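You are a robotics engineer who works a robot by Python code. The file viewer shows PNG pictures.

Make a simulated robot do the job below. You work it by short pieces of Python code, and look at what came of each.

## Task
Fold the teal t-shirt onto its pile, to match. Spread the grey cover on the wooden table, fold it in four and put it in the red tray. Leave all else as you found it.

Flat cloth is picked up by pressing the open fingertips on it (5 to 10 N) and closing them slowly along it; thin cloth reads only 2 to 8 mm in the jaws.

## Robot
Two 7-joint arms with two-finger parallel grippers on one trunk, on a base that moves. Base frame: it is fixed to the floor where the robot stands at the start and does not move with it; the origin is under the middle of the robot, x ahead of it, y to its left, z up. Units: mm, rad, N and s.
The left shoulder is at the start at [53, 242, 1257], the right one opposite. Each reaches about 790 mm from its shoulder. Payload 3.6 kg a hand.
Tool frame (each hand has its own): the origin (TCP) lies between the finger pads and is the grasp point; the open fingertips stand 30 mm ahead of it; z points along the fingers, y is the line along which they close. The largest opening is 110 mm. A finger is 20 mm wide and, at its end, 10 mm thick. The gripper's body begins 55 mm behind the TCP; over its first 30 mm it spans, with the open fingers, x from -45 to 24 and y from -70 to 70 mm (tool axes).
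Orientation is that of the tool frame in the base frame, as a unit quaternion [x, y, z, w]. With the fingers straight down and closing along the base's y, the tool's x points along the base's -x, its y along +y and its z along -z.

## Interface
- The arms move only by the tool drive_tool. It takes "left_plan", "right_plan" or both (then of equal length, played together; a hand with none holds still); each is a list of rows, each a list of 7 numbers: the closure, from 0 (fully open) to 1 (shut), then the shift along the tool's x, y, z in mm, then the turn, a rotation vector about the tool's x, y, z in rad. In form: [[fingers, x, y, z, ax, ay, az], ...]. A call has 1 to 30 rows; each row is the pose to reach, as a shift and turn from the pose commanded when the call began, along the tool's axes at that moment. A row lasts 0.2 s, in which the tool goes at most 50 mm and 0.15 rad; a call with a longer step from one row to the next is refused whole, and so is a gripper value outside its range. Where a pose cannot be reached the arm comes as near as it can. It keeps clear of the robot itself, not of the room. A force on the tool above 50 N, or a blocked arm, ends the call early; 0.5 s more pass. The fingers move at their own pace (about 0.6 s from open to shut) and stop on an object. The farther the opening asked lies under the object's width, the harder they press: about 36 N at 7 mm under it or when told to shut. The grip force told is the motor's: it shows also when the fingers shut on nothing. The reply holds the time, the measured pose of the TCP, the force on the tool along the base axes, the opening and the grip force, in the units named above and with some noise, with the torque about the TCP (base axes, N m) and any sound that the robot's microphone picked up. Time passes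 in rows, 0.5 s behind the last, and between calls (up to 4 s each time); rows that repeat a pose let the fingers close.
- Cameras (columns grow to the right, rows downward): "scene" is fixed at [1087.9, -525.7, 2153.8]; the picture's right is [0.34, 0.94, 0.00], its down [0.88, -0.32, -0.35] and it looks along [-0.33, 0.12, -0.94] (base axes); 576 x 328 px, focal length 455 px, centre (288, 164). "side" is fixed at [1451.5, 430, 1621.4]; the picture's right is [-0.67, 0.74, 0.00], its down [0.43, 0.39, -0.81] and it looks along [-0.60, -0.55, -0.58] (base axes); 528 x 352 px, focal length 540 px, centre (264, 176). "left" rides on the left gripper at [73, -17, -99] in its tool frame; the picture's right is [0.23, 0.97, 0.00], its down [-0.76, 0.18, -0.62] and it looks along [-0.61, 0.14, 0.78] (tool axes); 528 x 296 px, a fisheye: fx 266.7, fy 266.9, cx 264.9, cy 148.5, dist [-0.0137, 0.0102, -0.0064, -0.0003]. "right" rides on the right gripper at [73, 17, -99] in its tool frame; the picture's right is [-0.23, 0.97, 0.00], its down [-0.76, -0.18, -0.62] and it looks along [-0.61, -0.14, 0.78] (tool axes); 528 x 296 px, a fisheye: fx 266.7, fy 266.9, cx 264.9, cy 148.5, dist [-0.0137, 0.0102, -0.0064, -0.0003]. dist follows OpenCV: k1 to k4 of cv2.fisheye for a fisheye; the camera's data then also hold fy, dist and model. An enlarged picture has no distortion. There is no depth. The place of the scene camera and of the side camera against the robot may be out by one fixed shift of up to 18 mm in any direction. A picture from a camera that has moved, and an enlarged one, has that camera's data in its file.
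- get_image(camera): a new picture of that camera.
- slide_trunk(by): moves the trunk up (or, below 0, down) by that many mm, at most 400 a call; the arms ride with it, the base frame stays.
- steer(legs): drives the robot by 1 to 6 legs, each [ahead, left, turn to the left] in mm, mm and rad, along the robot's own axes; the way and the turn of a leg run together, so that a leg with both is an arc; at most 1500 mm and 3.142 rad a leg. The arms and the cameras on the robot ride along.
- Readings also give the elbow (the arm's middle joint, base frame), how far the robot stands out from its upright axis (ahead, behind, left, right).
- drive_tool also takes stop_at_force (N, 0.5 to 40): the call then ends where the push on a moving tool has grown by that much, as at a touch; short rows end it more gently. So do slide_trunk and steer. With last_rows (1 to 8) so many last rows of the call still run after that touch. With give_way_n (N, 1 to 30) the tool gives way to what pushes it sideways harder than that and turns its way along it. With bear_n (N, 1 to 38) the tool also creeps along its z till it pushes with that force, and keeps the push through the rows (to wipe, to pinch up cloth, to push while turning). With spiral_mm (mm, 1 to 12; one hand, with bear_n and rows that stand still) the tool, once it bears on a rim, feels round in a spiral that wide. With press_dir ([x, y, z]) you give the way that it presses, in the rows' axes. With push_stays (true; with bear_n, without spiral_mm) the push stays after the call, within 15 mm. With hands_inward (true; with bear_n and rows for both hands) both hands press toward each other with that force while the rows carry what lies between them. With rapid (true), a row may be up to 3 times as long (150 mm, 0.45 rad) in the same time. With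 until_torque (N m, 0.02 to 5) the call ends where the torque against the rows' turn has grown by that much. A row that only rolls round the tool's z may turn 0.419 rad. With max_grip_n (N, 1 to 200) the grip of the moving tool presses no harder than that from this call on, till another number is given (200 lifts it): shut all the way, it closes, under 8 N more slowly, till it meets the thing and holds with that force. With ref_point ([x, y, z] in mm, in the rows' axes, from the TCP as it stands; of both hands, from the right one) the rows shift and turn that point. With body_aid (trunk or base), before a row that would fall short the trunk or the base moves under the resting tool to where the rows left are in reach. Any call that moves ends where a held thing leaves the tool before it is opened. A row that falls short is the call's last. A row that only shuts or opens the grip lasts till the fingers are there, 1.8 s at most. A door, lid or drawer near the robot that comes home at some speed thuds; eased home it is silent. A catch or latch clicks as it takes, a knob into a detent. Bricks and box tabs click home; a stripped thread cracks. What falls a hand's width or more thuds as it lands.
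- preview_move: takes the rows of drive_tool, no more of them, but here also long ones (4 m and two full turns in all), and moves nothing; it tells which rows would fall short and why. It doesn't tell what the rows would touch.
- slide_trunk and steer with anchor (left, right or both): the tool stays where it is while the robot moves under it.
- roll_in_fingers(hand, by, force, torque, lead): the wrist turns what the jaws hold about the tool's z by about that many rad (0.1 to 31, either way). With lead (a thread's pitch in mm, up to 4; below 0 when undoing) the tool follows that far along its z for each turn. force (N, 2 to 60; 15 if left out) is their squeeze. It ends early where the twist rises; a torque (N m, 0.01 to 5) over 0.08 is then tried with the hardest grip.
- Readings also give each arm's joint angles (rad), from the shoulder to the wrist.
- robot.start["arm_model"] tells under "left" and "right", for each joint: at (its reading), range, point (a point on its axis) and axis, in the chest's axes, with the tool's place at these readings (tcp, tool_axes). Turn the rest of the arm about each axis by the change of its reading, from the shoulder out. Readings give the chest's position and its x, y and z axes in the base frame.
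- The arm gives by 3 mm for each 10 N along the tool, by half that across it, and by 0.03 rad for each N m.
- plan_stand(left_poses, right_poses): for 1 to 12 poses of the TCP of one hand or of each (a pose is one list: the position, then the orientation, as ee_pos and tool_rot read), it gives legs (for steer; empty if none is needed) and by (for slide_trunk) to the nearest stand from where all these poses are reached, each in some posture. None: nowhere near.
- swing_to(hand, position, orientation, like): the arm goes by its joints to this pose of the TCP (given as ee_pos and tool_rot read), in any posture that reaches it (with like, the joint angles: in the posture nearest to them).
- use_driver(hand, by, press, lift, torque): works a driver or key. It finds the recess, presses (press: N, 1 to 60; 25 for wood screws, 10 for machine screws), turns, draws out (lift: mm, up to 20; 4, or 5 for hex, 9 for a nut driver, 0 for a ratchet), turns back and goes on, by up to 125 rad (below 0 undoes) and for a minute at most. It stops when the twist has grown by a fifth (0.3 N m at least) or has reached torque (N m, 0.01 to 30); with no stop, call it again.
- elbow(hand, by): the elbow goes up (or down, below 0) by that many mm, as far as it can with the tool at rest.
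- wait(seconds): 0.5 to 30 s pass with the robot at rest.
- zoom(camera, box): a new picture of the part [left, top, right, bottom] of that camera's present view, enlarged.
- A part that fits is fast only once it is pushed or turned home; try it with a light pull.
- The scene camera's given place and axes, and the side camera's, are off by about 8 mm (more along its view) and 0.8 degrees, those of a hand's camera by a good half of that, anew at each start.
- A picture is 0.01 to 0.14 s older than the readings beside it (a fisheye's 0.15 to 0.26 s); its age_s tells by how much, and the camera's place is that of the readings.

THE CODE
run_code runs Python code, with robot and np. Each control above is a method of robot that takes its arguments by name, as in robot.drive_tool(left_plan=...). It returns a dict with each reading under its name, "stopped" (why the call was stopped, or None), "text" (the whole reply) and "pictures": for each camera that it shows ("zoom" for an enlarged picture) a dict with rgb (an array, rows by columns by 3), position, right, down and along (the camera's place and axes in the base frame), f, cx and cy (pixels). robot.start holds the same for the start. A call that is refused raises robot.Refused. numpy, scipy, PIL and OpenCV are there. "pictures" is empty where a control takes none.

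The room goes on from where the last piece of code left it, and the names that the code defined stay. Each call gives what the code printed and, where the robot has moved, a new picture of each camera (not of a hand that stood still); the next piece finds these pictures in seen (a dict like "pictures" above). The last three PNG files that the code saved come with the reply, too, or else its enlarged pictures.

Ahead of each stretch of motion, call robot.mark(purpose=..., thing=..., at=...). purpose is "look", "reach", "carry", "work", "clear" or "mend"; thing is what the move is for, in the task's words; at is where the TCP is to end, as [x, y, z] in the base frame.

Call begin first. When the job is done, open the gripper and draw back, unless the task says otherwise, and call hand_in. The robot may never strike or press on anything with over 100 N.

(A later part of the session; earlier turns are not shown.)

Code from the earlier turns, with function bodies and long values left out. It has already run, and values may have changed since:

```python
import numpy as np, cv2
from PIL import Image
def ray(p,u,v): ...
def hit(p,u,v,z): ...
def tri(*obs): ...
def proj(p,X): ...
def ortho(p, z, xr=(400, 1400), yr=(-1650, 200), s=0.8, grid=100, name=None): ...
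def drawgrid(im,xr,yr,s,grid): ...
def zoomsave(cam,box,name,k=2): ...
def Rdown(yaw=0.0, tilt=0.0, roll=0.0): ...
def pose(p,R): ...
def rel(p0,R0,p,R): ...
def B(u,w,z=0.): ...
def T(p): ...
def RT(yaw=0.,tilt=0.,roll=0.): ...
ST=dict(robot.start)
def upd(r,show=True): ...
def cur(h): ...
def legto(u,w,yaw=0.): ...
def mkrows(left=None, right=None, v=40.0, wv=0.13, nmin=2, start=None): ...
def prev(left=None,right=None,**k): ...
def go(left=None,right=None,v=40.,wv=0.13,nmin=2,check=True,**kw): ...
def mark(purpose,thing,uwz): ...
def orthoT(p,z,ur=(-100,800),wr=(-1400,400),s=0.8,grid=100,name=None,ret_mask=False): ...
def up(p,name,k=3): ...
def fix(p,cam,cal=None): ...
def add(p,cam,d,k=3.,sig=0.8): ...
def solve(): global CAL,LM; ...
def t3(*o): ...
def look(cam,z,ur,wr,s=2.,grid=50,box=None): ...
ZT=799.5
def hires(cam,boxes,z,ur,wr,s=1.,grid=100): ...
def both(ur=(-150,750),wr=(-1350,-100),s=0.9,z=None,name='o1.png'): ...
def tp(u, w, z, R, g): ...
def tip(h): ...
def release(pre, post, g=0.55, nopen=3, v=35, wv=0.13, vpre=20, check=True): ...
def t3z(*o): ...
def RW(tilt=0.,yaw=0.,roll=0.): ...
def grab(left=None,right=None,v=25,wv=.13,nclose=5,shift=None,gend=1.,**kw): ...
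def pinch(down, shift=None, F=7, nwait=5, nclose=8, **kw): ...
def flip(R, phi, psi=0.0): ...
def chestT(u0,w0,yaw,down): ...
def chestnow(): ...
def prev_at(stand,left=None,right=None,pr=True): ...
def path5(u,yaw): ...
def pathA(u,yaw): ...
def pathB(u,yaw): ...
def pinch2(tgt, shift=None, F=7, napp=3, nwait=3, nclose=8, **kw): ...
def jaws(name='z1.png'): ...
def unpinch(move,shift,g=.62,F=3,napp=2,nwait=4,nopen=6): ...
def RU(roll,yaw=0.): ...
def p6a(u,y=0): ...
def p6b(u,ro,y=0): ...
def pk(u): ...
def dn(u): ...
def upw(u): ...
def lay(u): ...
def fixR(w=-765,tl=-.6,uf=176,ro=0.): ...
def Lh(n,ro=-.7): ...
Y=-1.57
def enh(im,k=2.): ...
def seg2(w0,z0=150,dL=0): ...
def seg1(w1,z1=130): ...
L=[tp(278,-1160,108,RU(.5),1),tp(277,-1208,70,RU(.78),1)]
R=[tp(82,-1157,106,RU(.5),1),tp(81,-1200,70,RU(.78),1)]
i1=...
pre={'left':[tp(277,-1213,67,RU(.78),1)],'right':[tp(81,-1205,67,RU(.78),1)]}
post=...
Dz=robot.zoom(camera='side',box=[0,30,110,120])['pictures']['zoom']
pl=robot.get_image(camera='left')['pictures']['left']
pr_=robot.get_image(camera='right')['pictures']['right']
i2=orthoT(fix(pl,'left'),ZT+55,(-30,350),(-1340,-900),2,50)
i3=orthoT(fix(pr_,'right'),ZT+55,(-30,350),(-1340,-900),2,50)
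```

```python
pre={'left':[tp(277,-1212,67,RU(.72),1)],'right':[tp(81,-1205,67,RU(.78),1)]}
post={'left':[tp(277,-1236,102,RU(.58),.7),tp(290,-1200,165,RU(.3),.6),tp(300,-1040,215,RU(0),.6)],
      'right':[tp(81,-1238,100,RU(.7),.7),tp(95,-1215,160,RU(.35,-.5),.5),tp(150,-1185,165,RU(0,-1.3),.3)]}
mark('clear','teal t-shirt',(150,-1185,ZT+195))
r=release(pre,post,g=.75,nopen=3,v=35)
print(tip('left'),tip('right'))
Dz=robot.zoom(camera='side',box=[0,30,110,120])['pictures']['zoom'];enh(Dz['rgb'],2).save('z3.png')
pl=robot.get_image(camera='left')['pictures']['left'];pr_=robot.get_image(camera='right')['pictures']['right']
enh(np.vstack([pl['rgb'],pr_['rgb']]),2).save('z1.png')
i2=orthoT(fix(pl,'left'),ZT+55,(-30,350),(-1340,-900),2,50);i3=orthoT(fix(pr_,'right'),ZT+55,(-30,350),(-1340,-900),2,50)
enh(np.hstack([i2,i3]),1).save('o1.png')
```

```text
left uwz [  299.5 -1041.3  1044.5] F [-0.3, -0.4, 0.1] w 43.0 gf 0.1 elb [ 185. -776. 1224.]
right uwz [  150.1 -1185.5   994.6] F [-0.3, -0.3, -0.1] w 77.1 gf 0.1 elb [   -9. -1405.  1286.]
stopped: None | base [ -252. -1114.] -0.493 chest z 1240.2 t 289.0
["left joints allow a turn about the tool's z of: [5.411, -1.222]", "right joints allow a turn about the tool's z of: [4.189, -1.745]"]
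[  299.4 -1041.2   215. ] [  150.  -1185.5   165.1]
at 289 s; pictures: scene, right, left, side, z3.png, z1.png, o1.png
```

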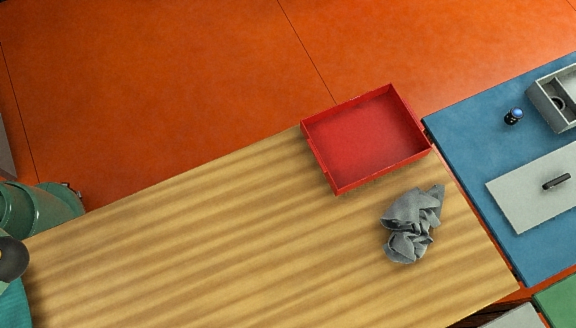

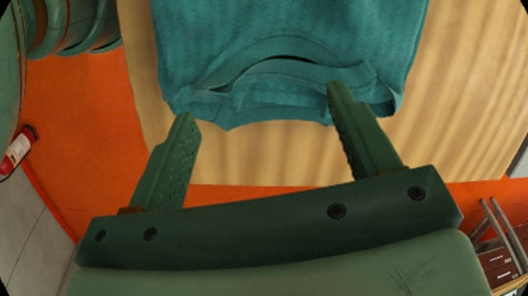

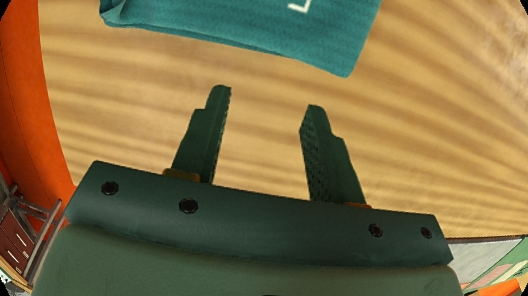

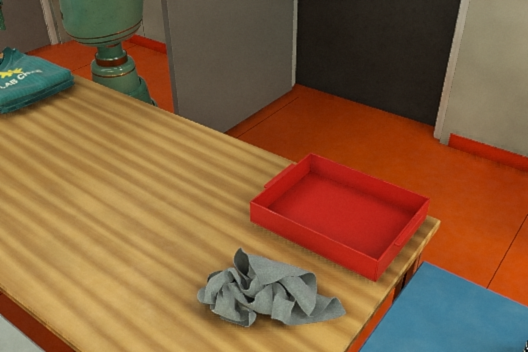

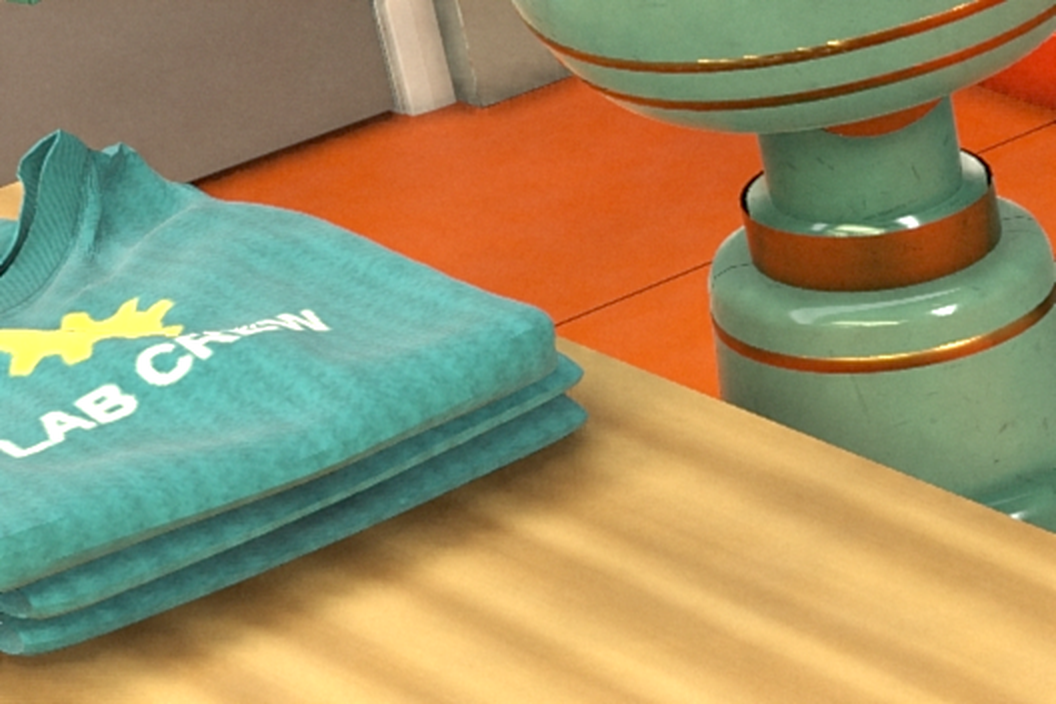

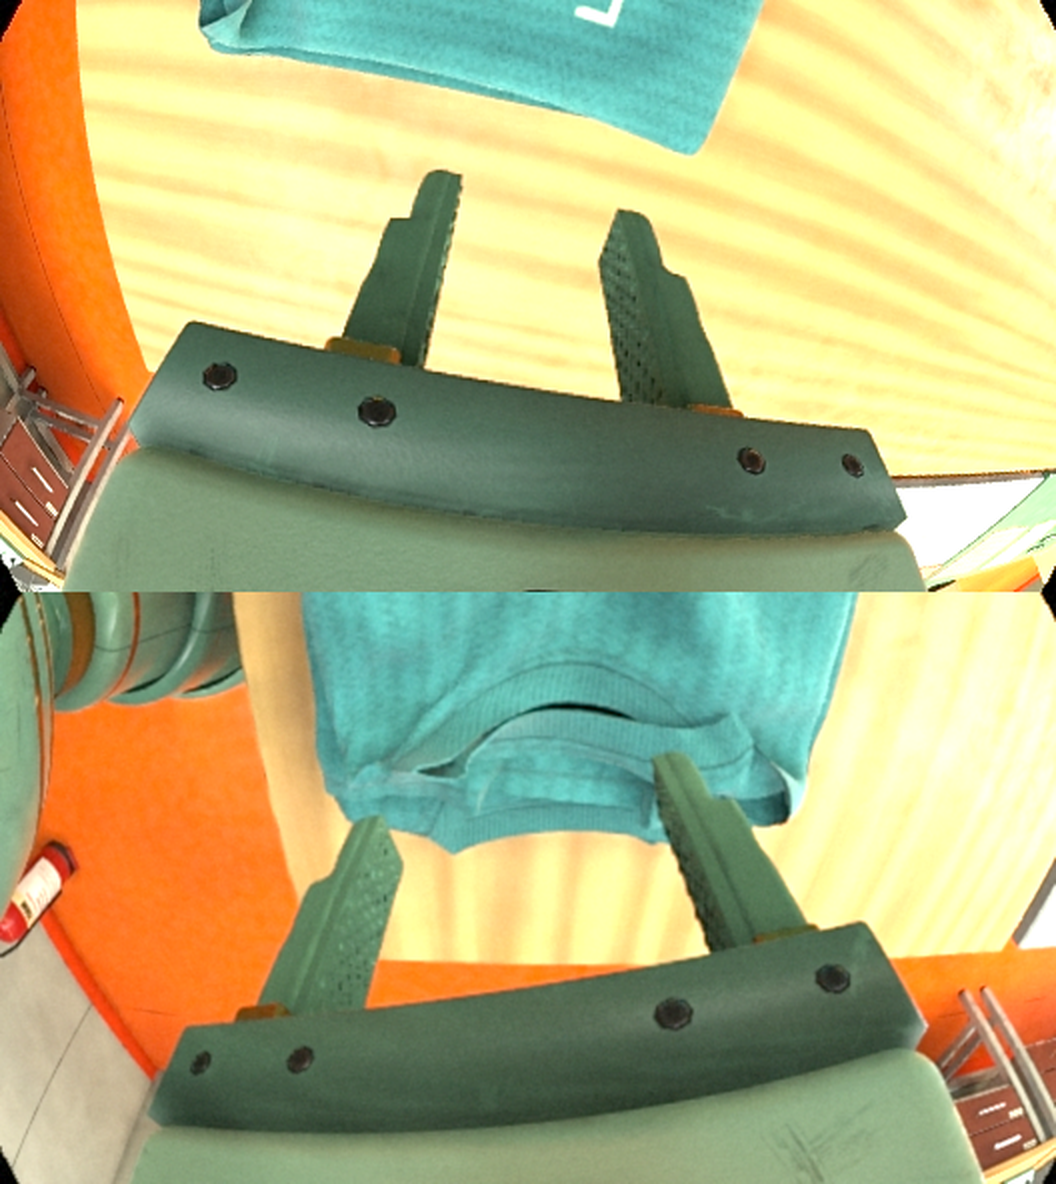

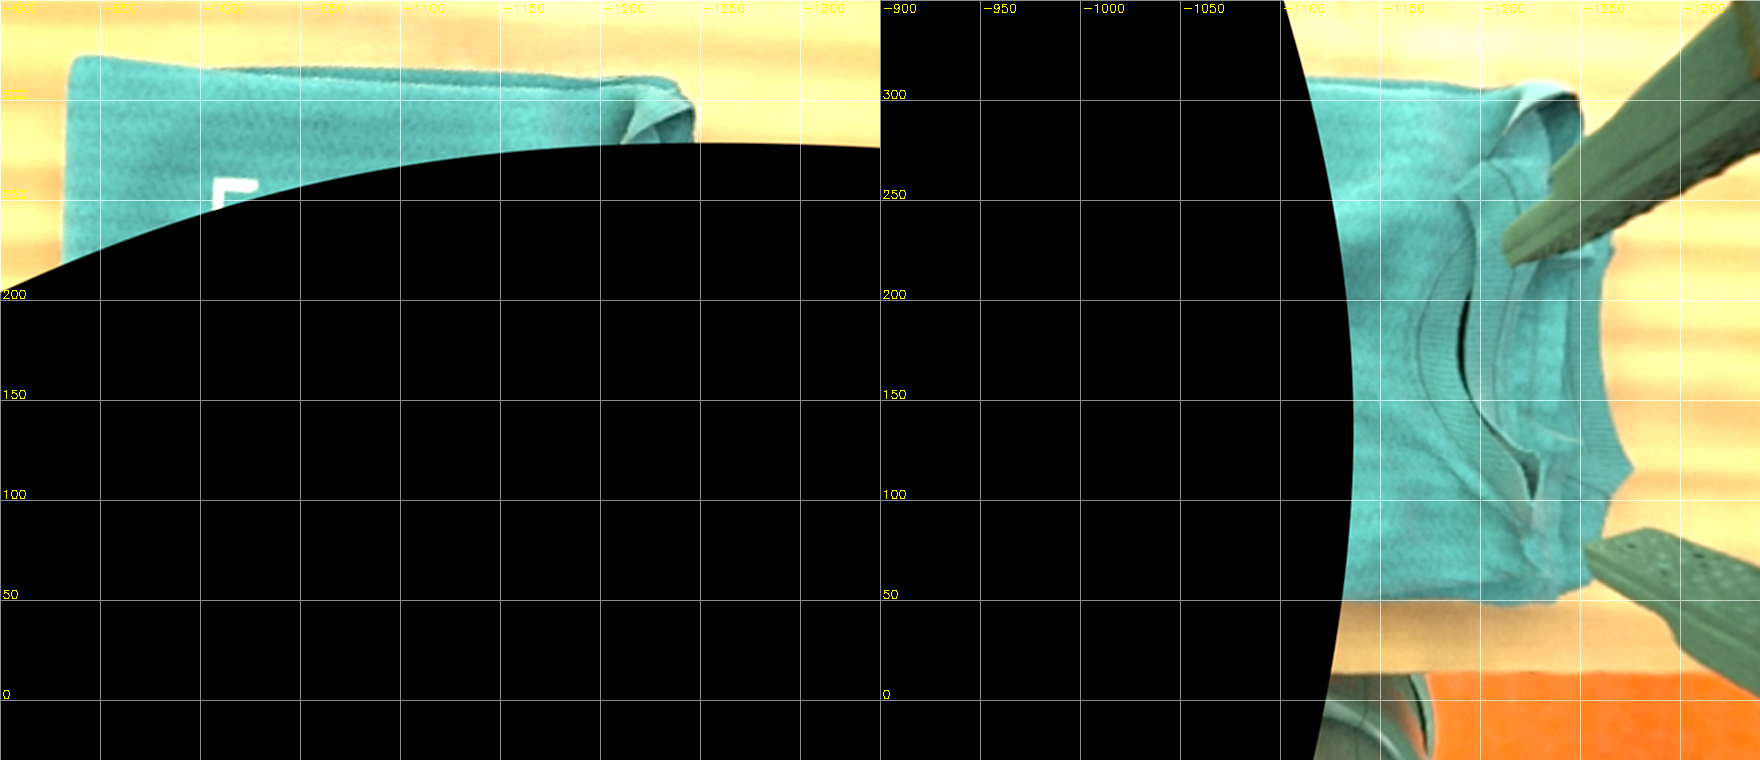

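```python
Zr=robot.zoom(camera='right',box=[150,0,420,150])['pictures']['zoom'];enh(Zr['rgb'],2.2).save('z1.png')
Dz=robot.zoom(camera='side',box=[0,38,66,88])['pictures']['zoom'];enh(Dz['rgb'],2).save('z3.png')
Zl=robot.zoom(camera='left',box=[60,0,300,60])['pictures']['zoom'];enh(Zl['rgb'],2.2).save('z2.png')
```

```text
at 289 s; pictures: z1.png, z3.png, z2.png
```

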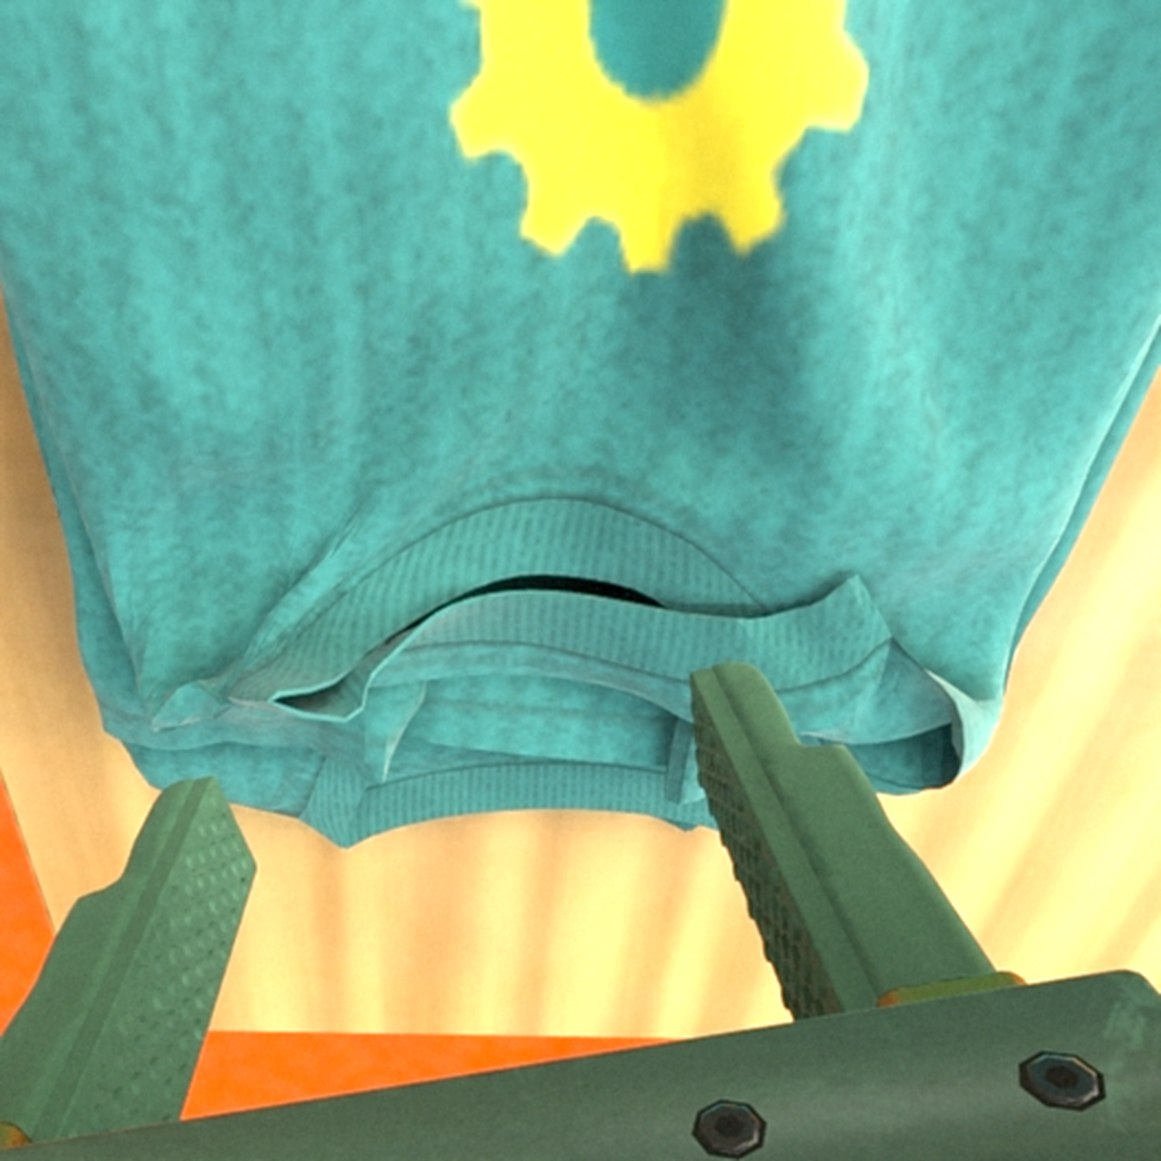

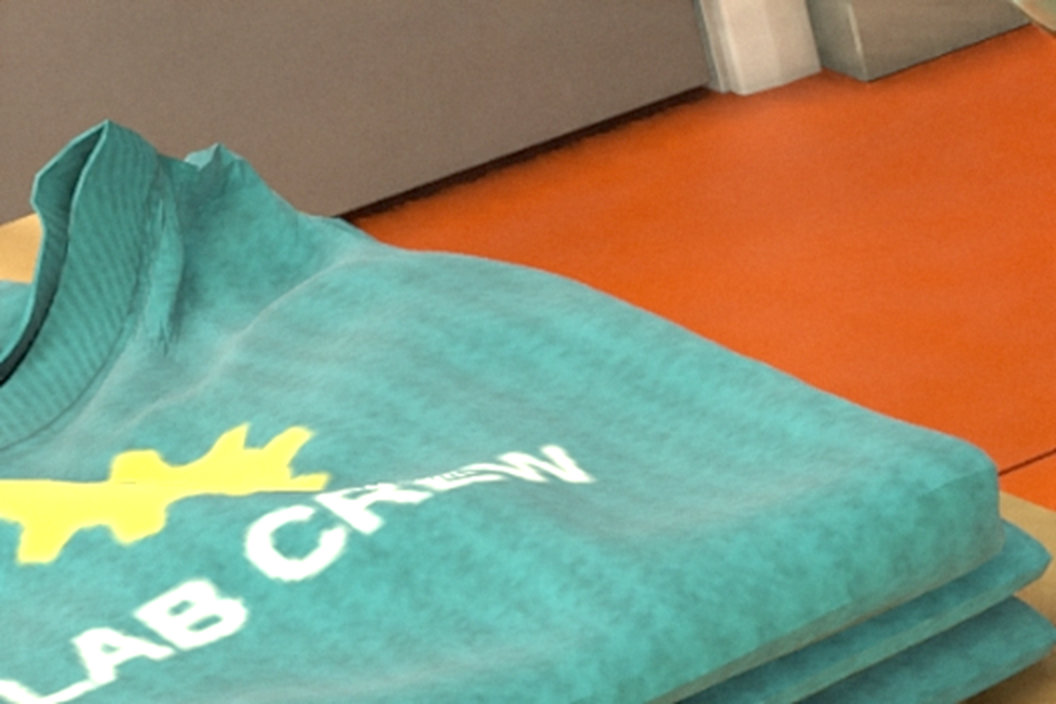

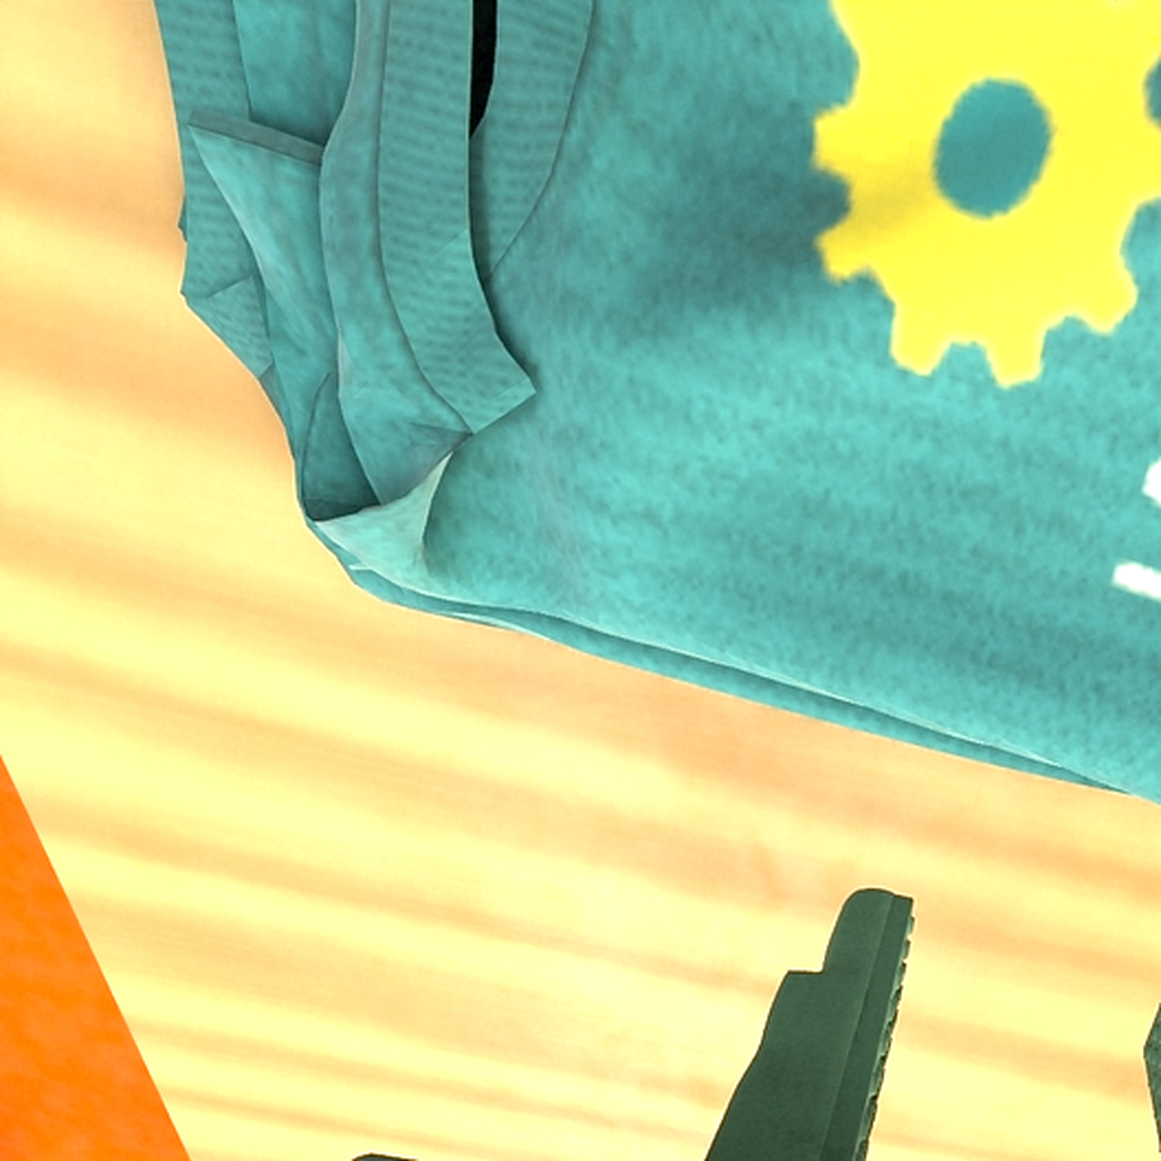

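```python
for n,a,b in[('far neck pt',(855,575),(537,390)),('far neck seam',(890,640),(472,433)),('gear tooth top',(645,270),(815,145)),('gear tooth2',(765,238),(828,262)),('gear tooth3',(860,100),(915,370)),('collar cross',(765,613),(490,278)),('slit end',(668,607),(472,135)),('far corner',(958,778),(312,521)),('hem flap corner',(682,803),(190,126))]:
    print(n,t3z((Zr,'right',*a,2.2),(Zl,'left',*b,2.2)))
print('near neck',t3z((Zr,'right',272,701,2.2),(Dz,'side',108,122,2)))
print('near shoulder',t3z((Zr,'right',190,685,2.2),(Dz,'side',220,145,2)))
print('gear tooth n',t3z((Zr,'right',540,245,2.2),(Dz,'side',135,455,2)))
```

```text
far neck pt (array([  253., -1183.,    59.]), [2.3, 2.3])
far neck seam (array([  266., -1198.,    64.]), [2.3, 2.3])
gear tooth top (array([  193., -1122.,    38.]), [1.7, 1.7])
gear tooth2 (array([  214., -1114.,    58.]), [2.4, 2.4])
gear tooth3 (array([  228., -1091.,    54.]), [2.4, 2.4])
collar cross (array([  234., -1195.,    52.]), [2.9, 2.9])
slit end (array([  210., -1198.,    45.]), [1.8, 1.8])
far corner (array([  292., -1233.,    76.]), [1.3, 1.3])
hem flap corner (array([  223., -1257.,    52.]), [2.2, 2.2])
near neck (array([  108., -1205.,    99.]), [0.9, 0.9])
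near shoulder (array([   82., -1208.,    83.]), [3.2, 3.2])
gear tooth n (array([  167., -1118.,    55.]), [0.7, 0.7])
at 289 s; pictures: none, as the robot has not moved
```

```python
L=[tp(250,-1000,130,RU(-.3),.6),tp(215,-985,68,RU(-.4),.97)];R=[tp(170,-1160,120,RU(0,Y),.15),tp(181,-1152,72,RU(0,Y),.06)]
SW=[tp(181,-1170,54,RU(0,Y),.06),tp(181,-1215,54,RU(0,Y),.06),tp(181,-1255,53,RU(0,Y),.06),tp(181,-1288,50,RU(0,Y),.06),tp(178,-1300,85,RU(0,Y),.06),tp(160,-1230,175,RU(0,Y),.3)]
if prev(L+[L[-1]]*2,R+SW[:1]+SW[3:4],v=35):
    mark('reach','teal t-shirt',(181,-1152,ZT+102))
    r=go(L,R,v=35)
    Ri=cur('left')[1].inv();d=Ri.apply([0,0,-1.])
    r=upd(robot.drive_tool(left_plan=[[.97]+list(d*a)+[0,0,0] for a in(5,10,12,12,12,12)],bear_n=4,press_dir=[float(x) for x in d],push_stays=True))
    print(tip('left'),tip('right'))
    Zr=robot.zoom(camera='right',box=[130,0,420,170])['pictures']['zoom'];enh(Zr['rgb'],2).save('z1.png')
```

```text
12 rows: every row is in reach
left uwz [ 215.2 -973.3  895.1] F [0.0, -0.3, 0.0] w 4.0 gf 0.0 elb [  94. -676. 1210.]
right uwz [  180.8 -1151.8   901. ] F [-0.3, -0.1, 0.0] w 104.4 gf 0.2 elb [   -6. -1350.  1186.]
stopped: None | base [ -252. -1114.] -0.493 chest z 1240.3 t 291.0
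["left joints allow a turn about the tool's z of: [4.189, -1.571]", "right joints allow a turn about the tool's z of: [4.363, -1.92]"]
left uwz [ 215.5 -973.1  876.3] F [-0.2, -1.6, 2.4] w 3.8 gf 0.0 elb [  99. -680. 1202.]
right uwz [  180.8 -1151.9   901.2] F [-0.3, 0.0, 0.0] w 104.4 gf 0.1 elb [   -6. -1351.  1186.]
stopped: None | base [ -252. -1114.] -0.493 chest z 1240.3 t 293.3
['left_mean force: [-0.14, -0.22, 1.33]', 'left_still pressing with: 4', 'right_mean force: [-0.29, -0.1, 0.01]', "left joints allow a turn about the tool's z of: [4.189, -1.745]"]
[ 215.7 -984.8   49.2] [  180.7 -1152.     71.7]
at 294 s; pictures: scene, right, left, side, z1.png
```

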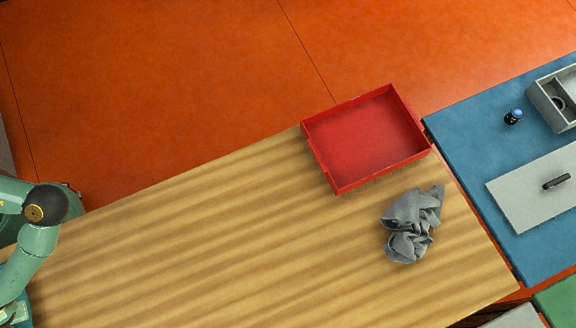

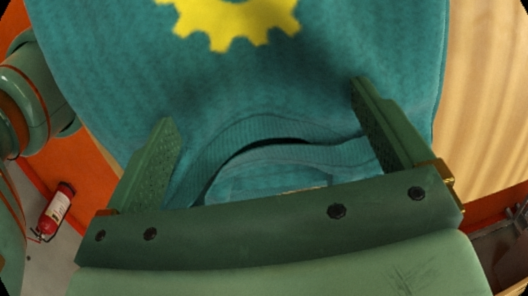

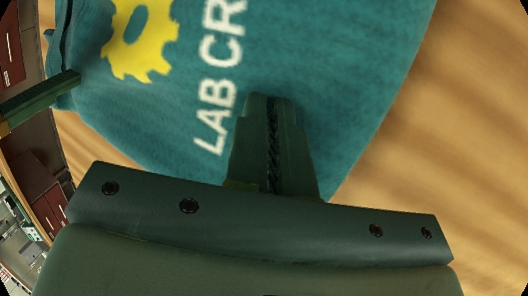

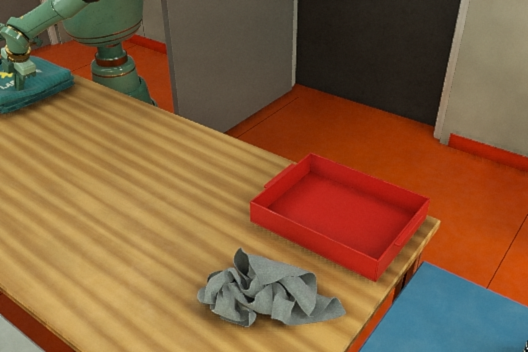

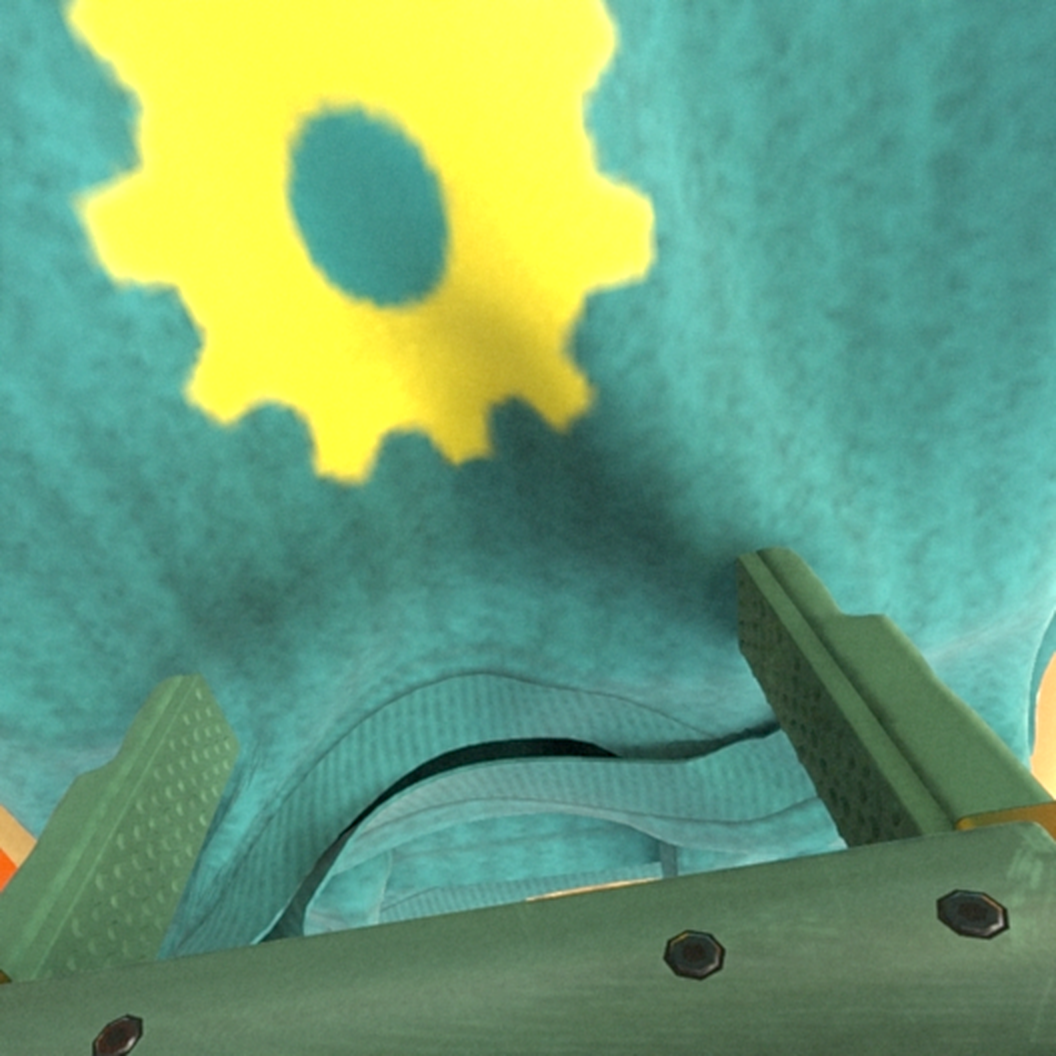

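```python
SW=[tp(181,-1166,53,RU(0,Y),.06),tp(181,-1215,53,RU(0,Y),.06),tp(181,-1255,53,RU(0,Y),.06),tp(181,-1290,50,RU(0,Y),.06),tp(179,-1296,85,RU(0,Y),.06),tp(172,-1225,160,RU(0,Y),.2)]
mark('work','teal t-shirt',(181,-1290,ZT+80))
r=go(right=SW,v=18)
print(tip('left'),tip('right'))
Zr=robot.zoom(camera='right',box=[130,0,420,170])['pictures']['zoom'];enh(Zr['rgb'],2).save('z1.png')
Dz=robot.zoom(camera='side',box=[0,38,66,88])['pictures']['zoom'];enh(Dz['rgb'],1.5).save('z3.png')
enh(orthoT(fix(Zr,'right'),ZT+50,(0,350),(-1340,-1100),2.5,50),1).save('o1.png')
```

```text
left uwz [ 215.7 -974.2  875.5] F [-0.5, -1.1, 4.2] w 3.6 gf 0.1 elb [ 100. -681. 1201.]
right uwz [  171.7 -1224.9   989.8] F [-0.1, 0.2, 0.0] w 87.4 gf 0.2 elb [  -12. -1435.  1256.]
stopped: None | base [ -252. -1114.] -0.493 chest z 1240.3 t 298.2
['left_still pressing with: 4', "right joints allow a turn about the tool's z of: [4.363, -1.92]"]
[ 215.8 -986.    48.4] [  171.6 -1224.8   160.3]
at 298 s; pictures: scene, right, side, z1.png, z3.png, o1.png
```

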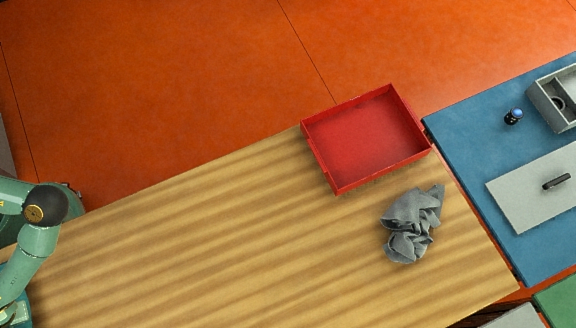

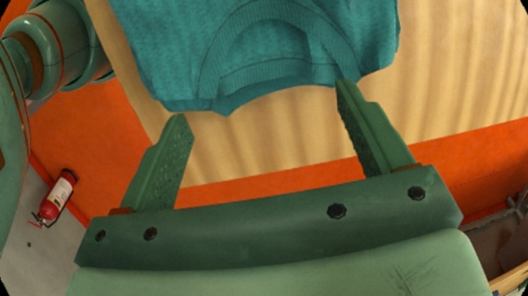

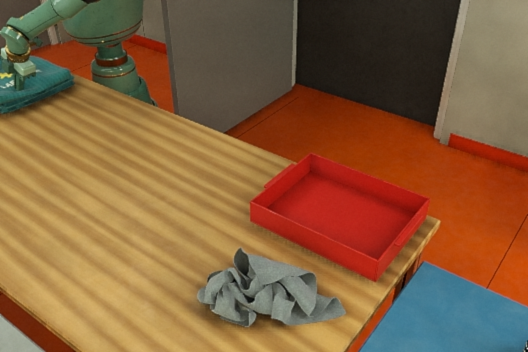

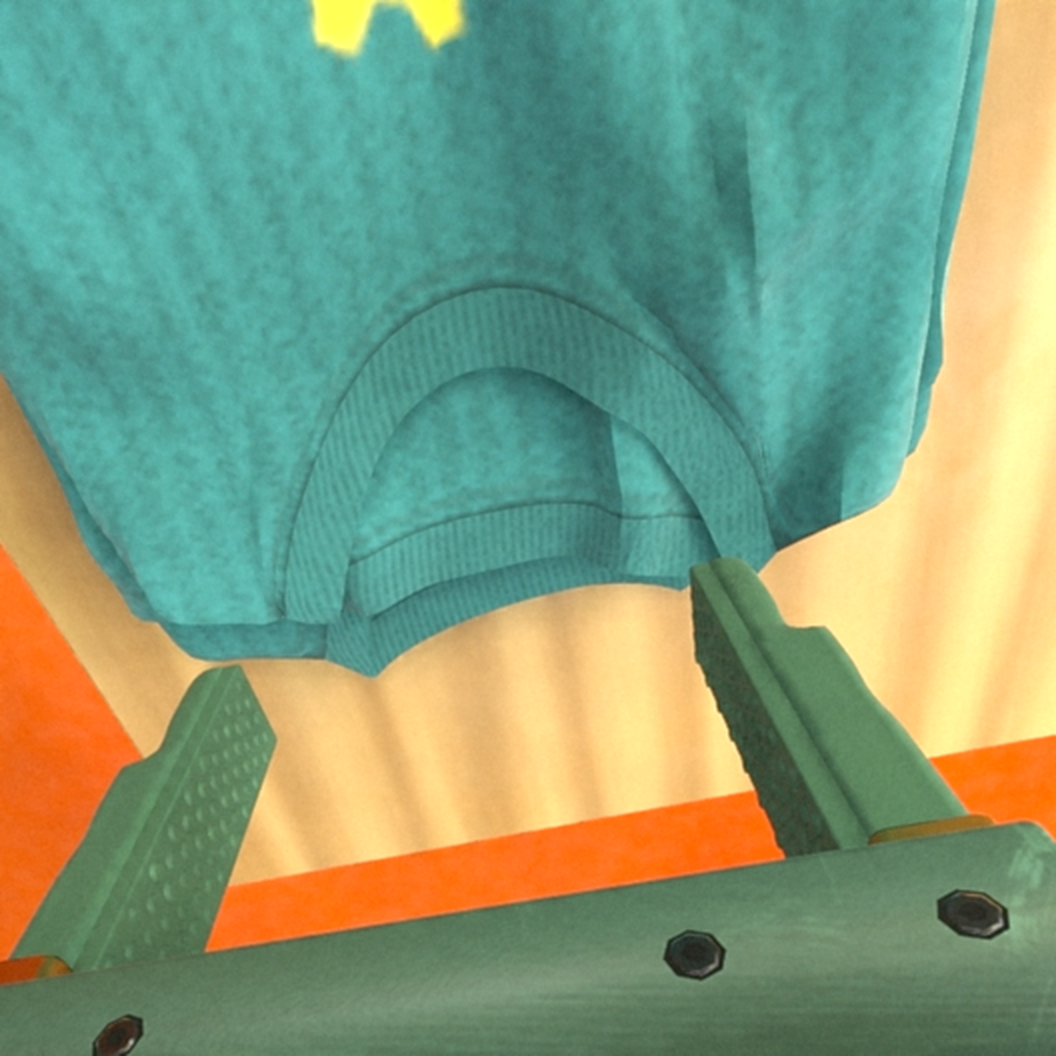

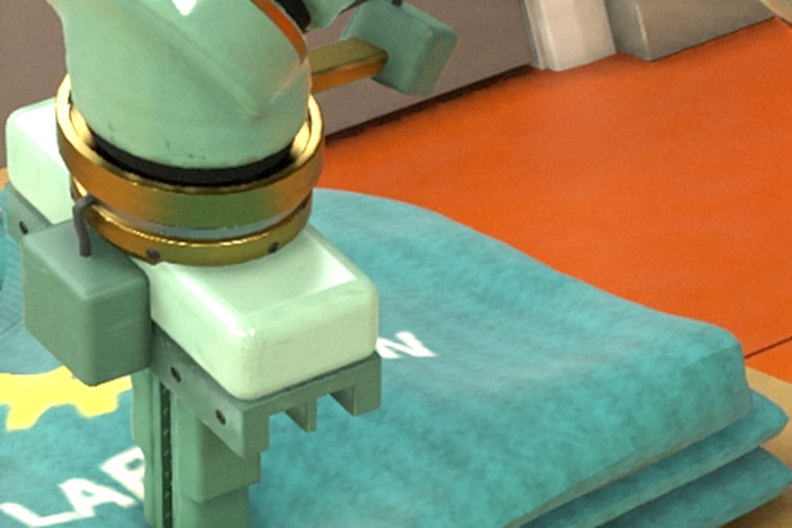

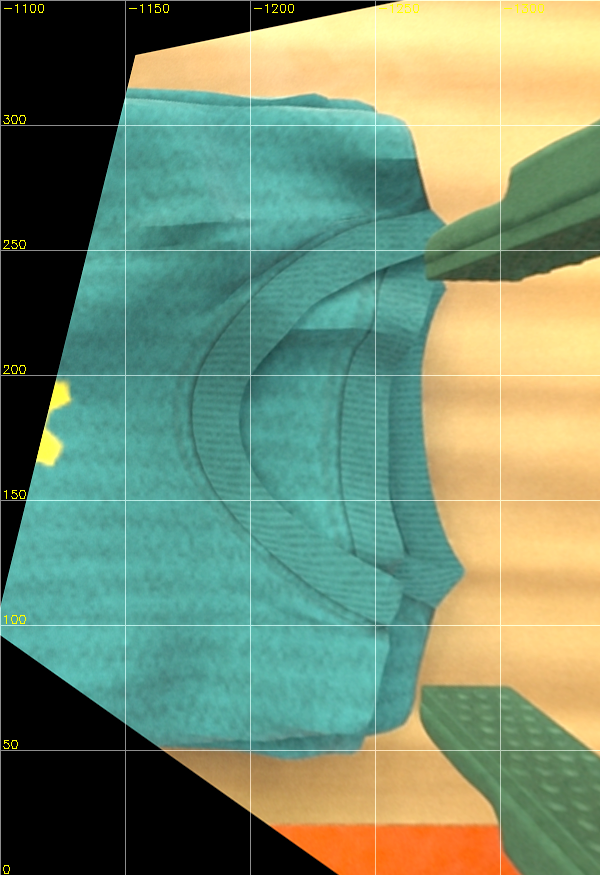

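```python
Sc=robot.zoom(camera='scene',box=[362,178,462,270])['pictures']['zoom'];enh2=lambda im,k,g=1.25:Image.fromarray(np.clip(im.astype(float)*g,0,255).astype(np.uint8)).resize((int(im.shape[1]*k),int(im.shape[0]*k)),Image.LANCZOS)
Dc=robot.zoom(camera='side',box=[190,238,355,335])['pictures']['zoom']
enh2(Sc['rgb'],2.8).save('z1.png');enh2(Dc['rgb'],3).save('z2.png')
a=orthoT(fix(Sc,'scene'),ZT+20,(280,580),(0,360),2.5,50);b=orthoT(fix(Dc,'side'),ZT+20,(280,580),(0,360),2.5,50)
enh2(np.hstack([a,b]),1).save('o1.png')
```

```text
at 298 s; pictures: z1.png, z2.png, o1.png
```

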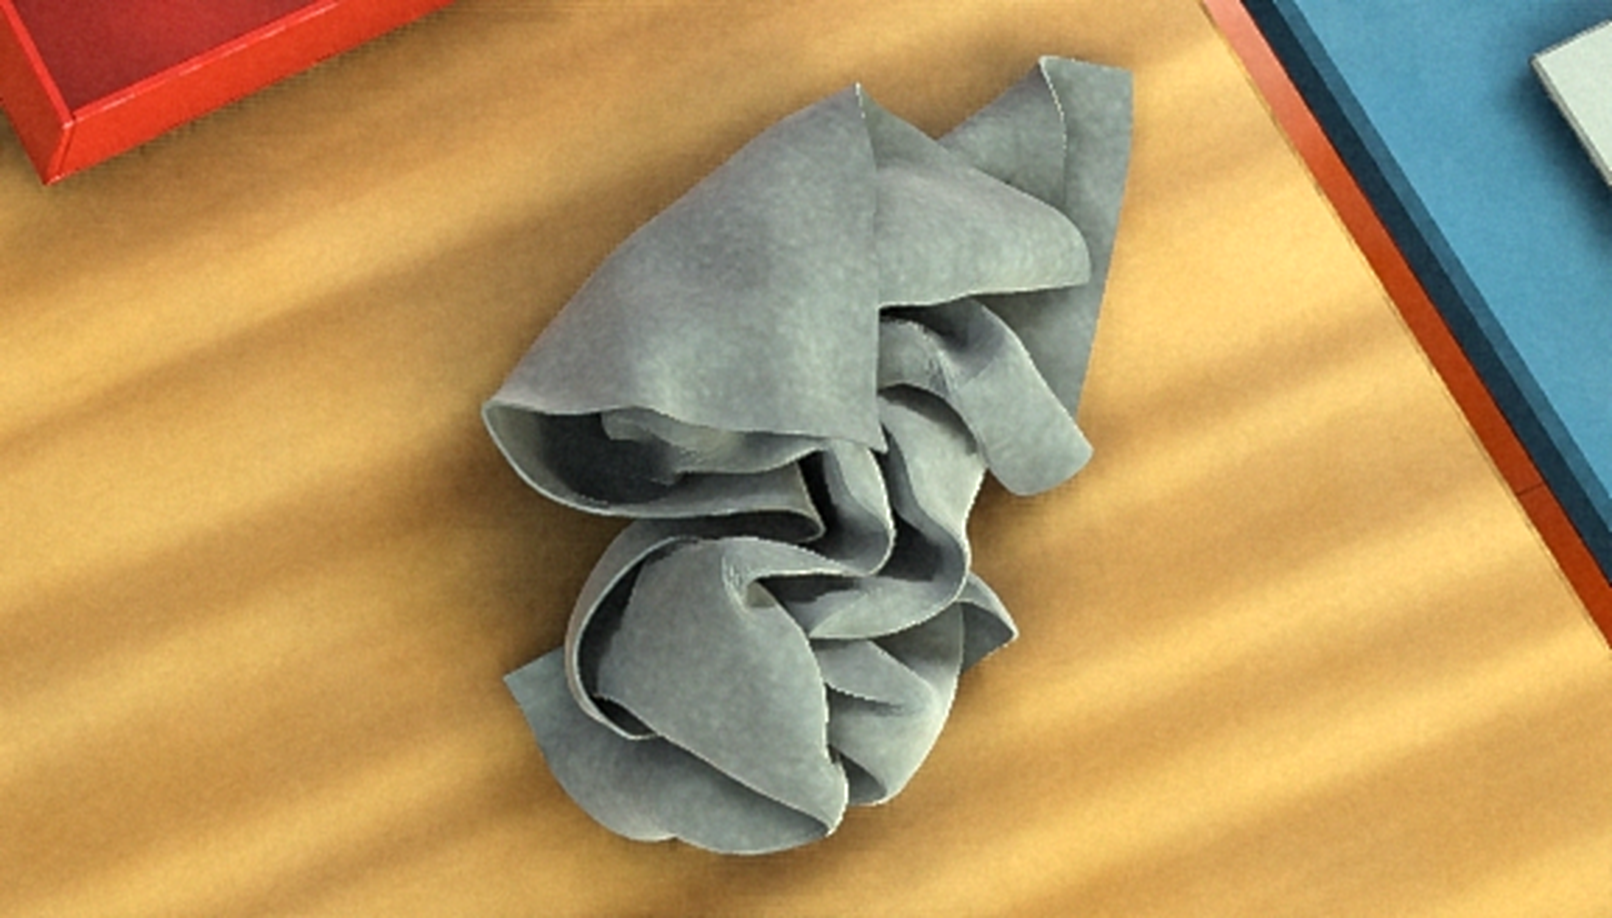

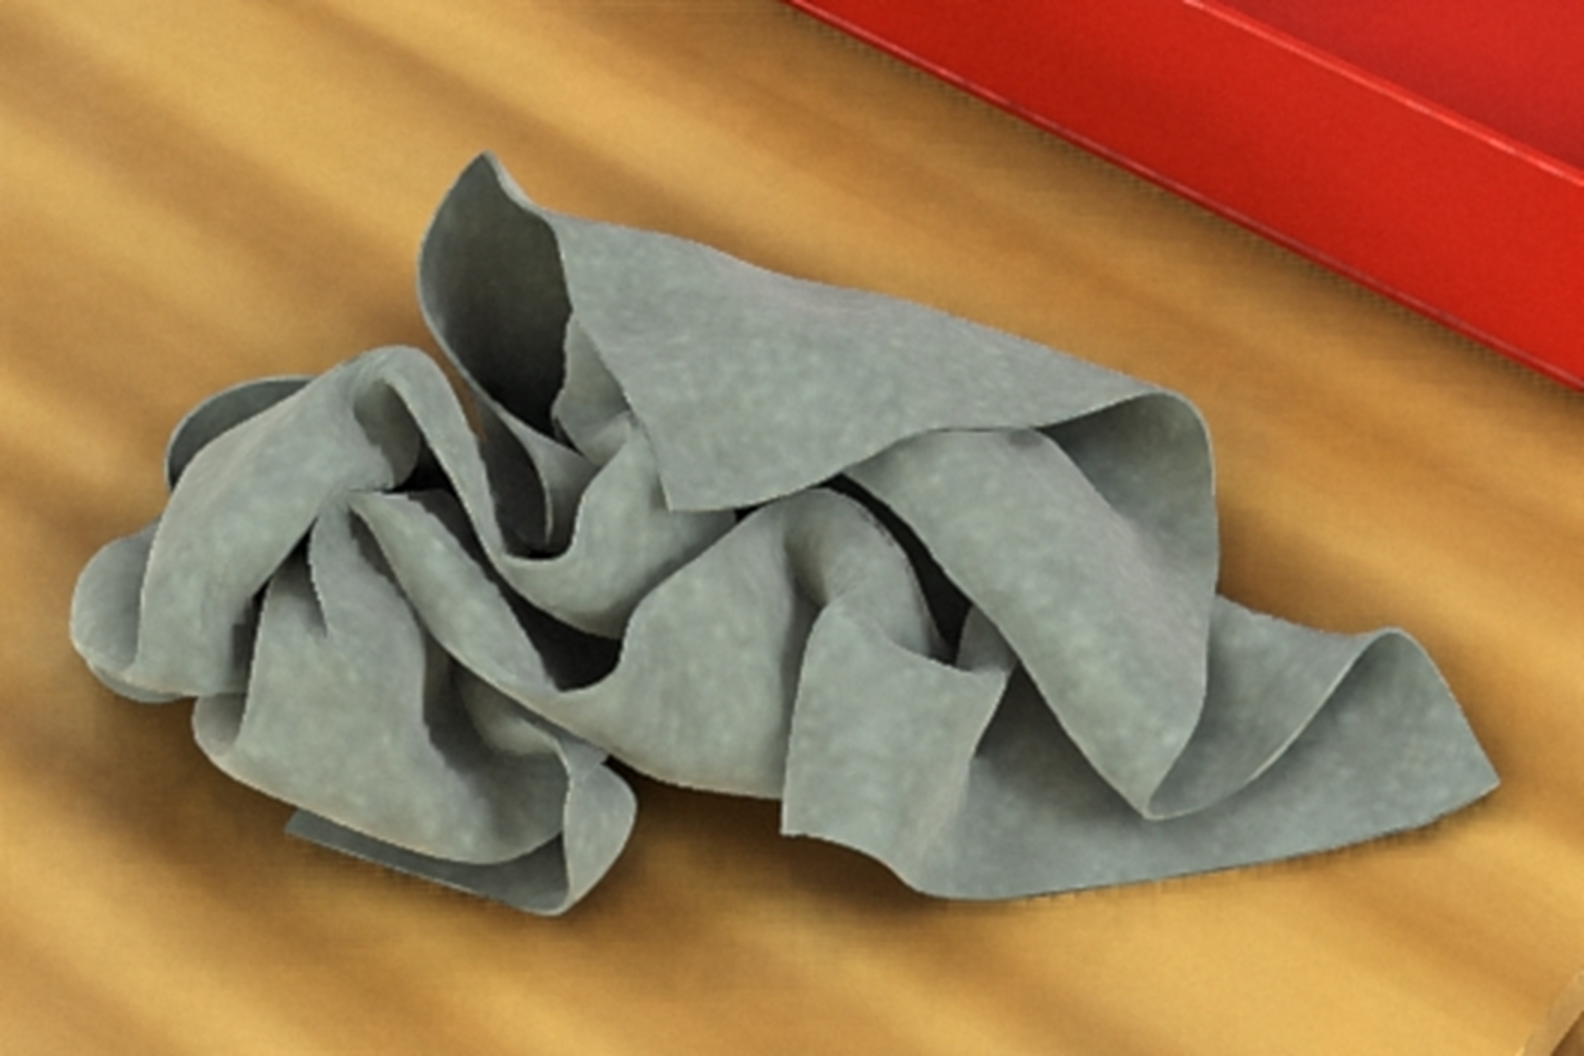

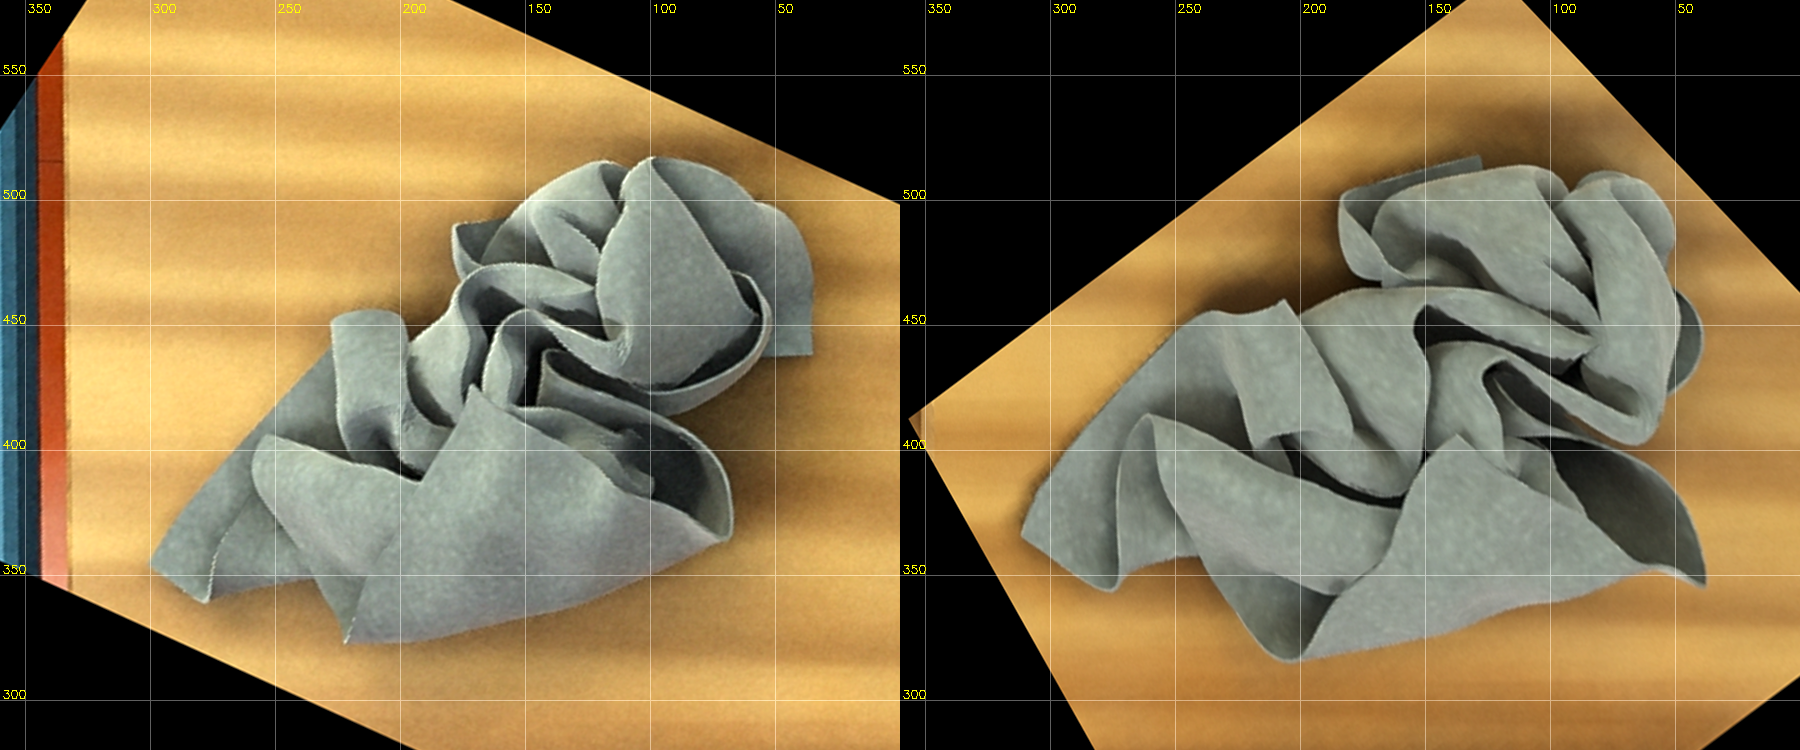

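```python
pts={}
for n,a,b in[('A',(885,450),(670,510)),('A edge 1',(878,305),(850,470)),('loop1',(857,87),(1185,400)),('loop2',(1085,280),(1150,815)),('loop3',(1045,58),(1395,628)),('B',(1133,72),(1498,783)),('A other edge',(640,408),(565,262)),('big loop',(484,405),(486,153)),('fold under A',(875,570),(520,560)),('fold2',(965,575),(570,692)),('fold3',(810,637),(352,497)),('B edge',(1090,455),(925,885)),('B edge2',(1020,495),(783,832)),('D loop',(1016,635),(560,912))]:
    X,e=t3z((Sc,'scene',*a,2.8),(Dc,'side',*b,3));pts[n]=X;print(n,X,e)
print(robot.start['stands out'],ST['trunk travel left (down, up)'])
s0=robot.start['pictures']
enh2(np.vstack([s0['left']['rgb'],s0['right']['rgb']]),2).save('z1.png')
i1,_=look('scene',855,(-60,300),(-60,360),3,50,box=[290,70,440,200]);Image.fromarray(i1).save('o1.png')
```

```text
A [431. 158.  54.] [1.1, 1.1]
A edge 1 [394. 179.  49.] [3.8, 3.8]
loop1 [328. 214.  35.] [1.1, 1.1]
loop2 [405. 257.   9.] [0.7, 0.7]
loop3 [342. 276.  21.] [2.5, 2.5]
B [354. 307.   6.] [1.0, 1.0]
A other edge [390.  99.  56.] [0.9, 0.9]
big loop [370.  60.  50.] [0.6, 0.6]
fold under A [458. 140.  51.] [0.6, 0.6]
fold2 [471. 165.  42.] [1.3, 1.3]
fold3 [470. 109.  60.] [1.4, 1.4]
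B edge [450. 231.  11.] [2.3, 2.3]
B edge2 [455. 203.  13.] [0.6, 0.6]
D loop [492. 180.  10.] [3.0, 3.0]
[450.0, 270.0, 450.0, 520.0] [-354.0, 409.0]
at 298 s; pictures: z1.png, o1.png
```

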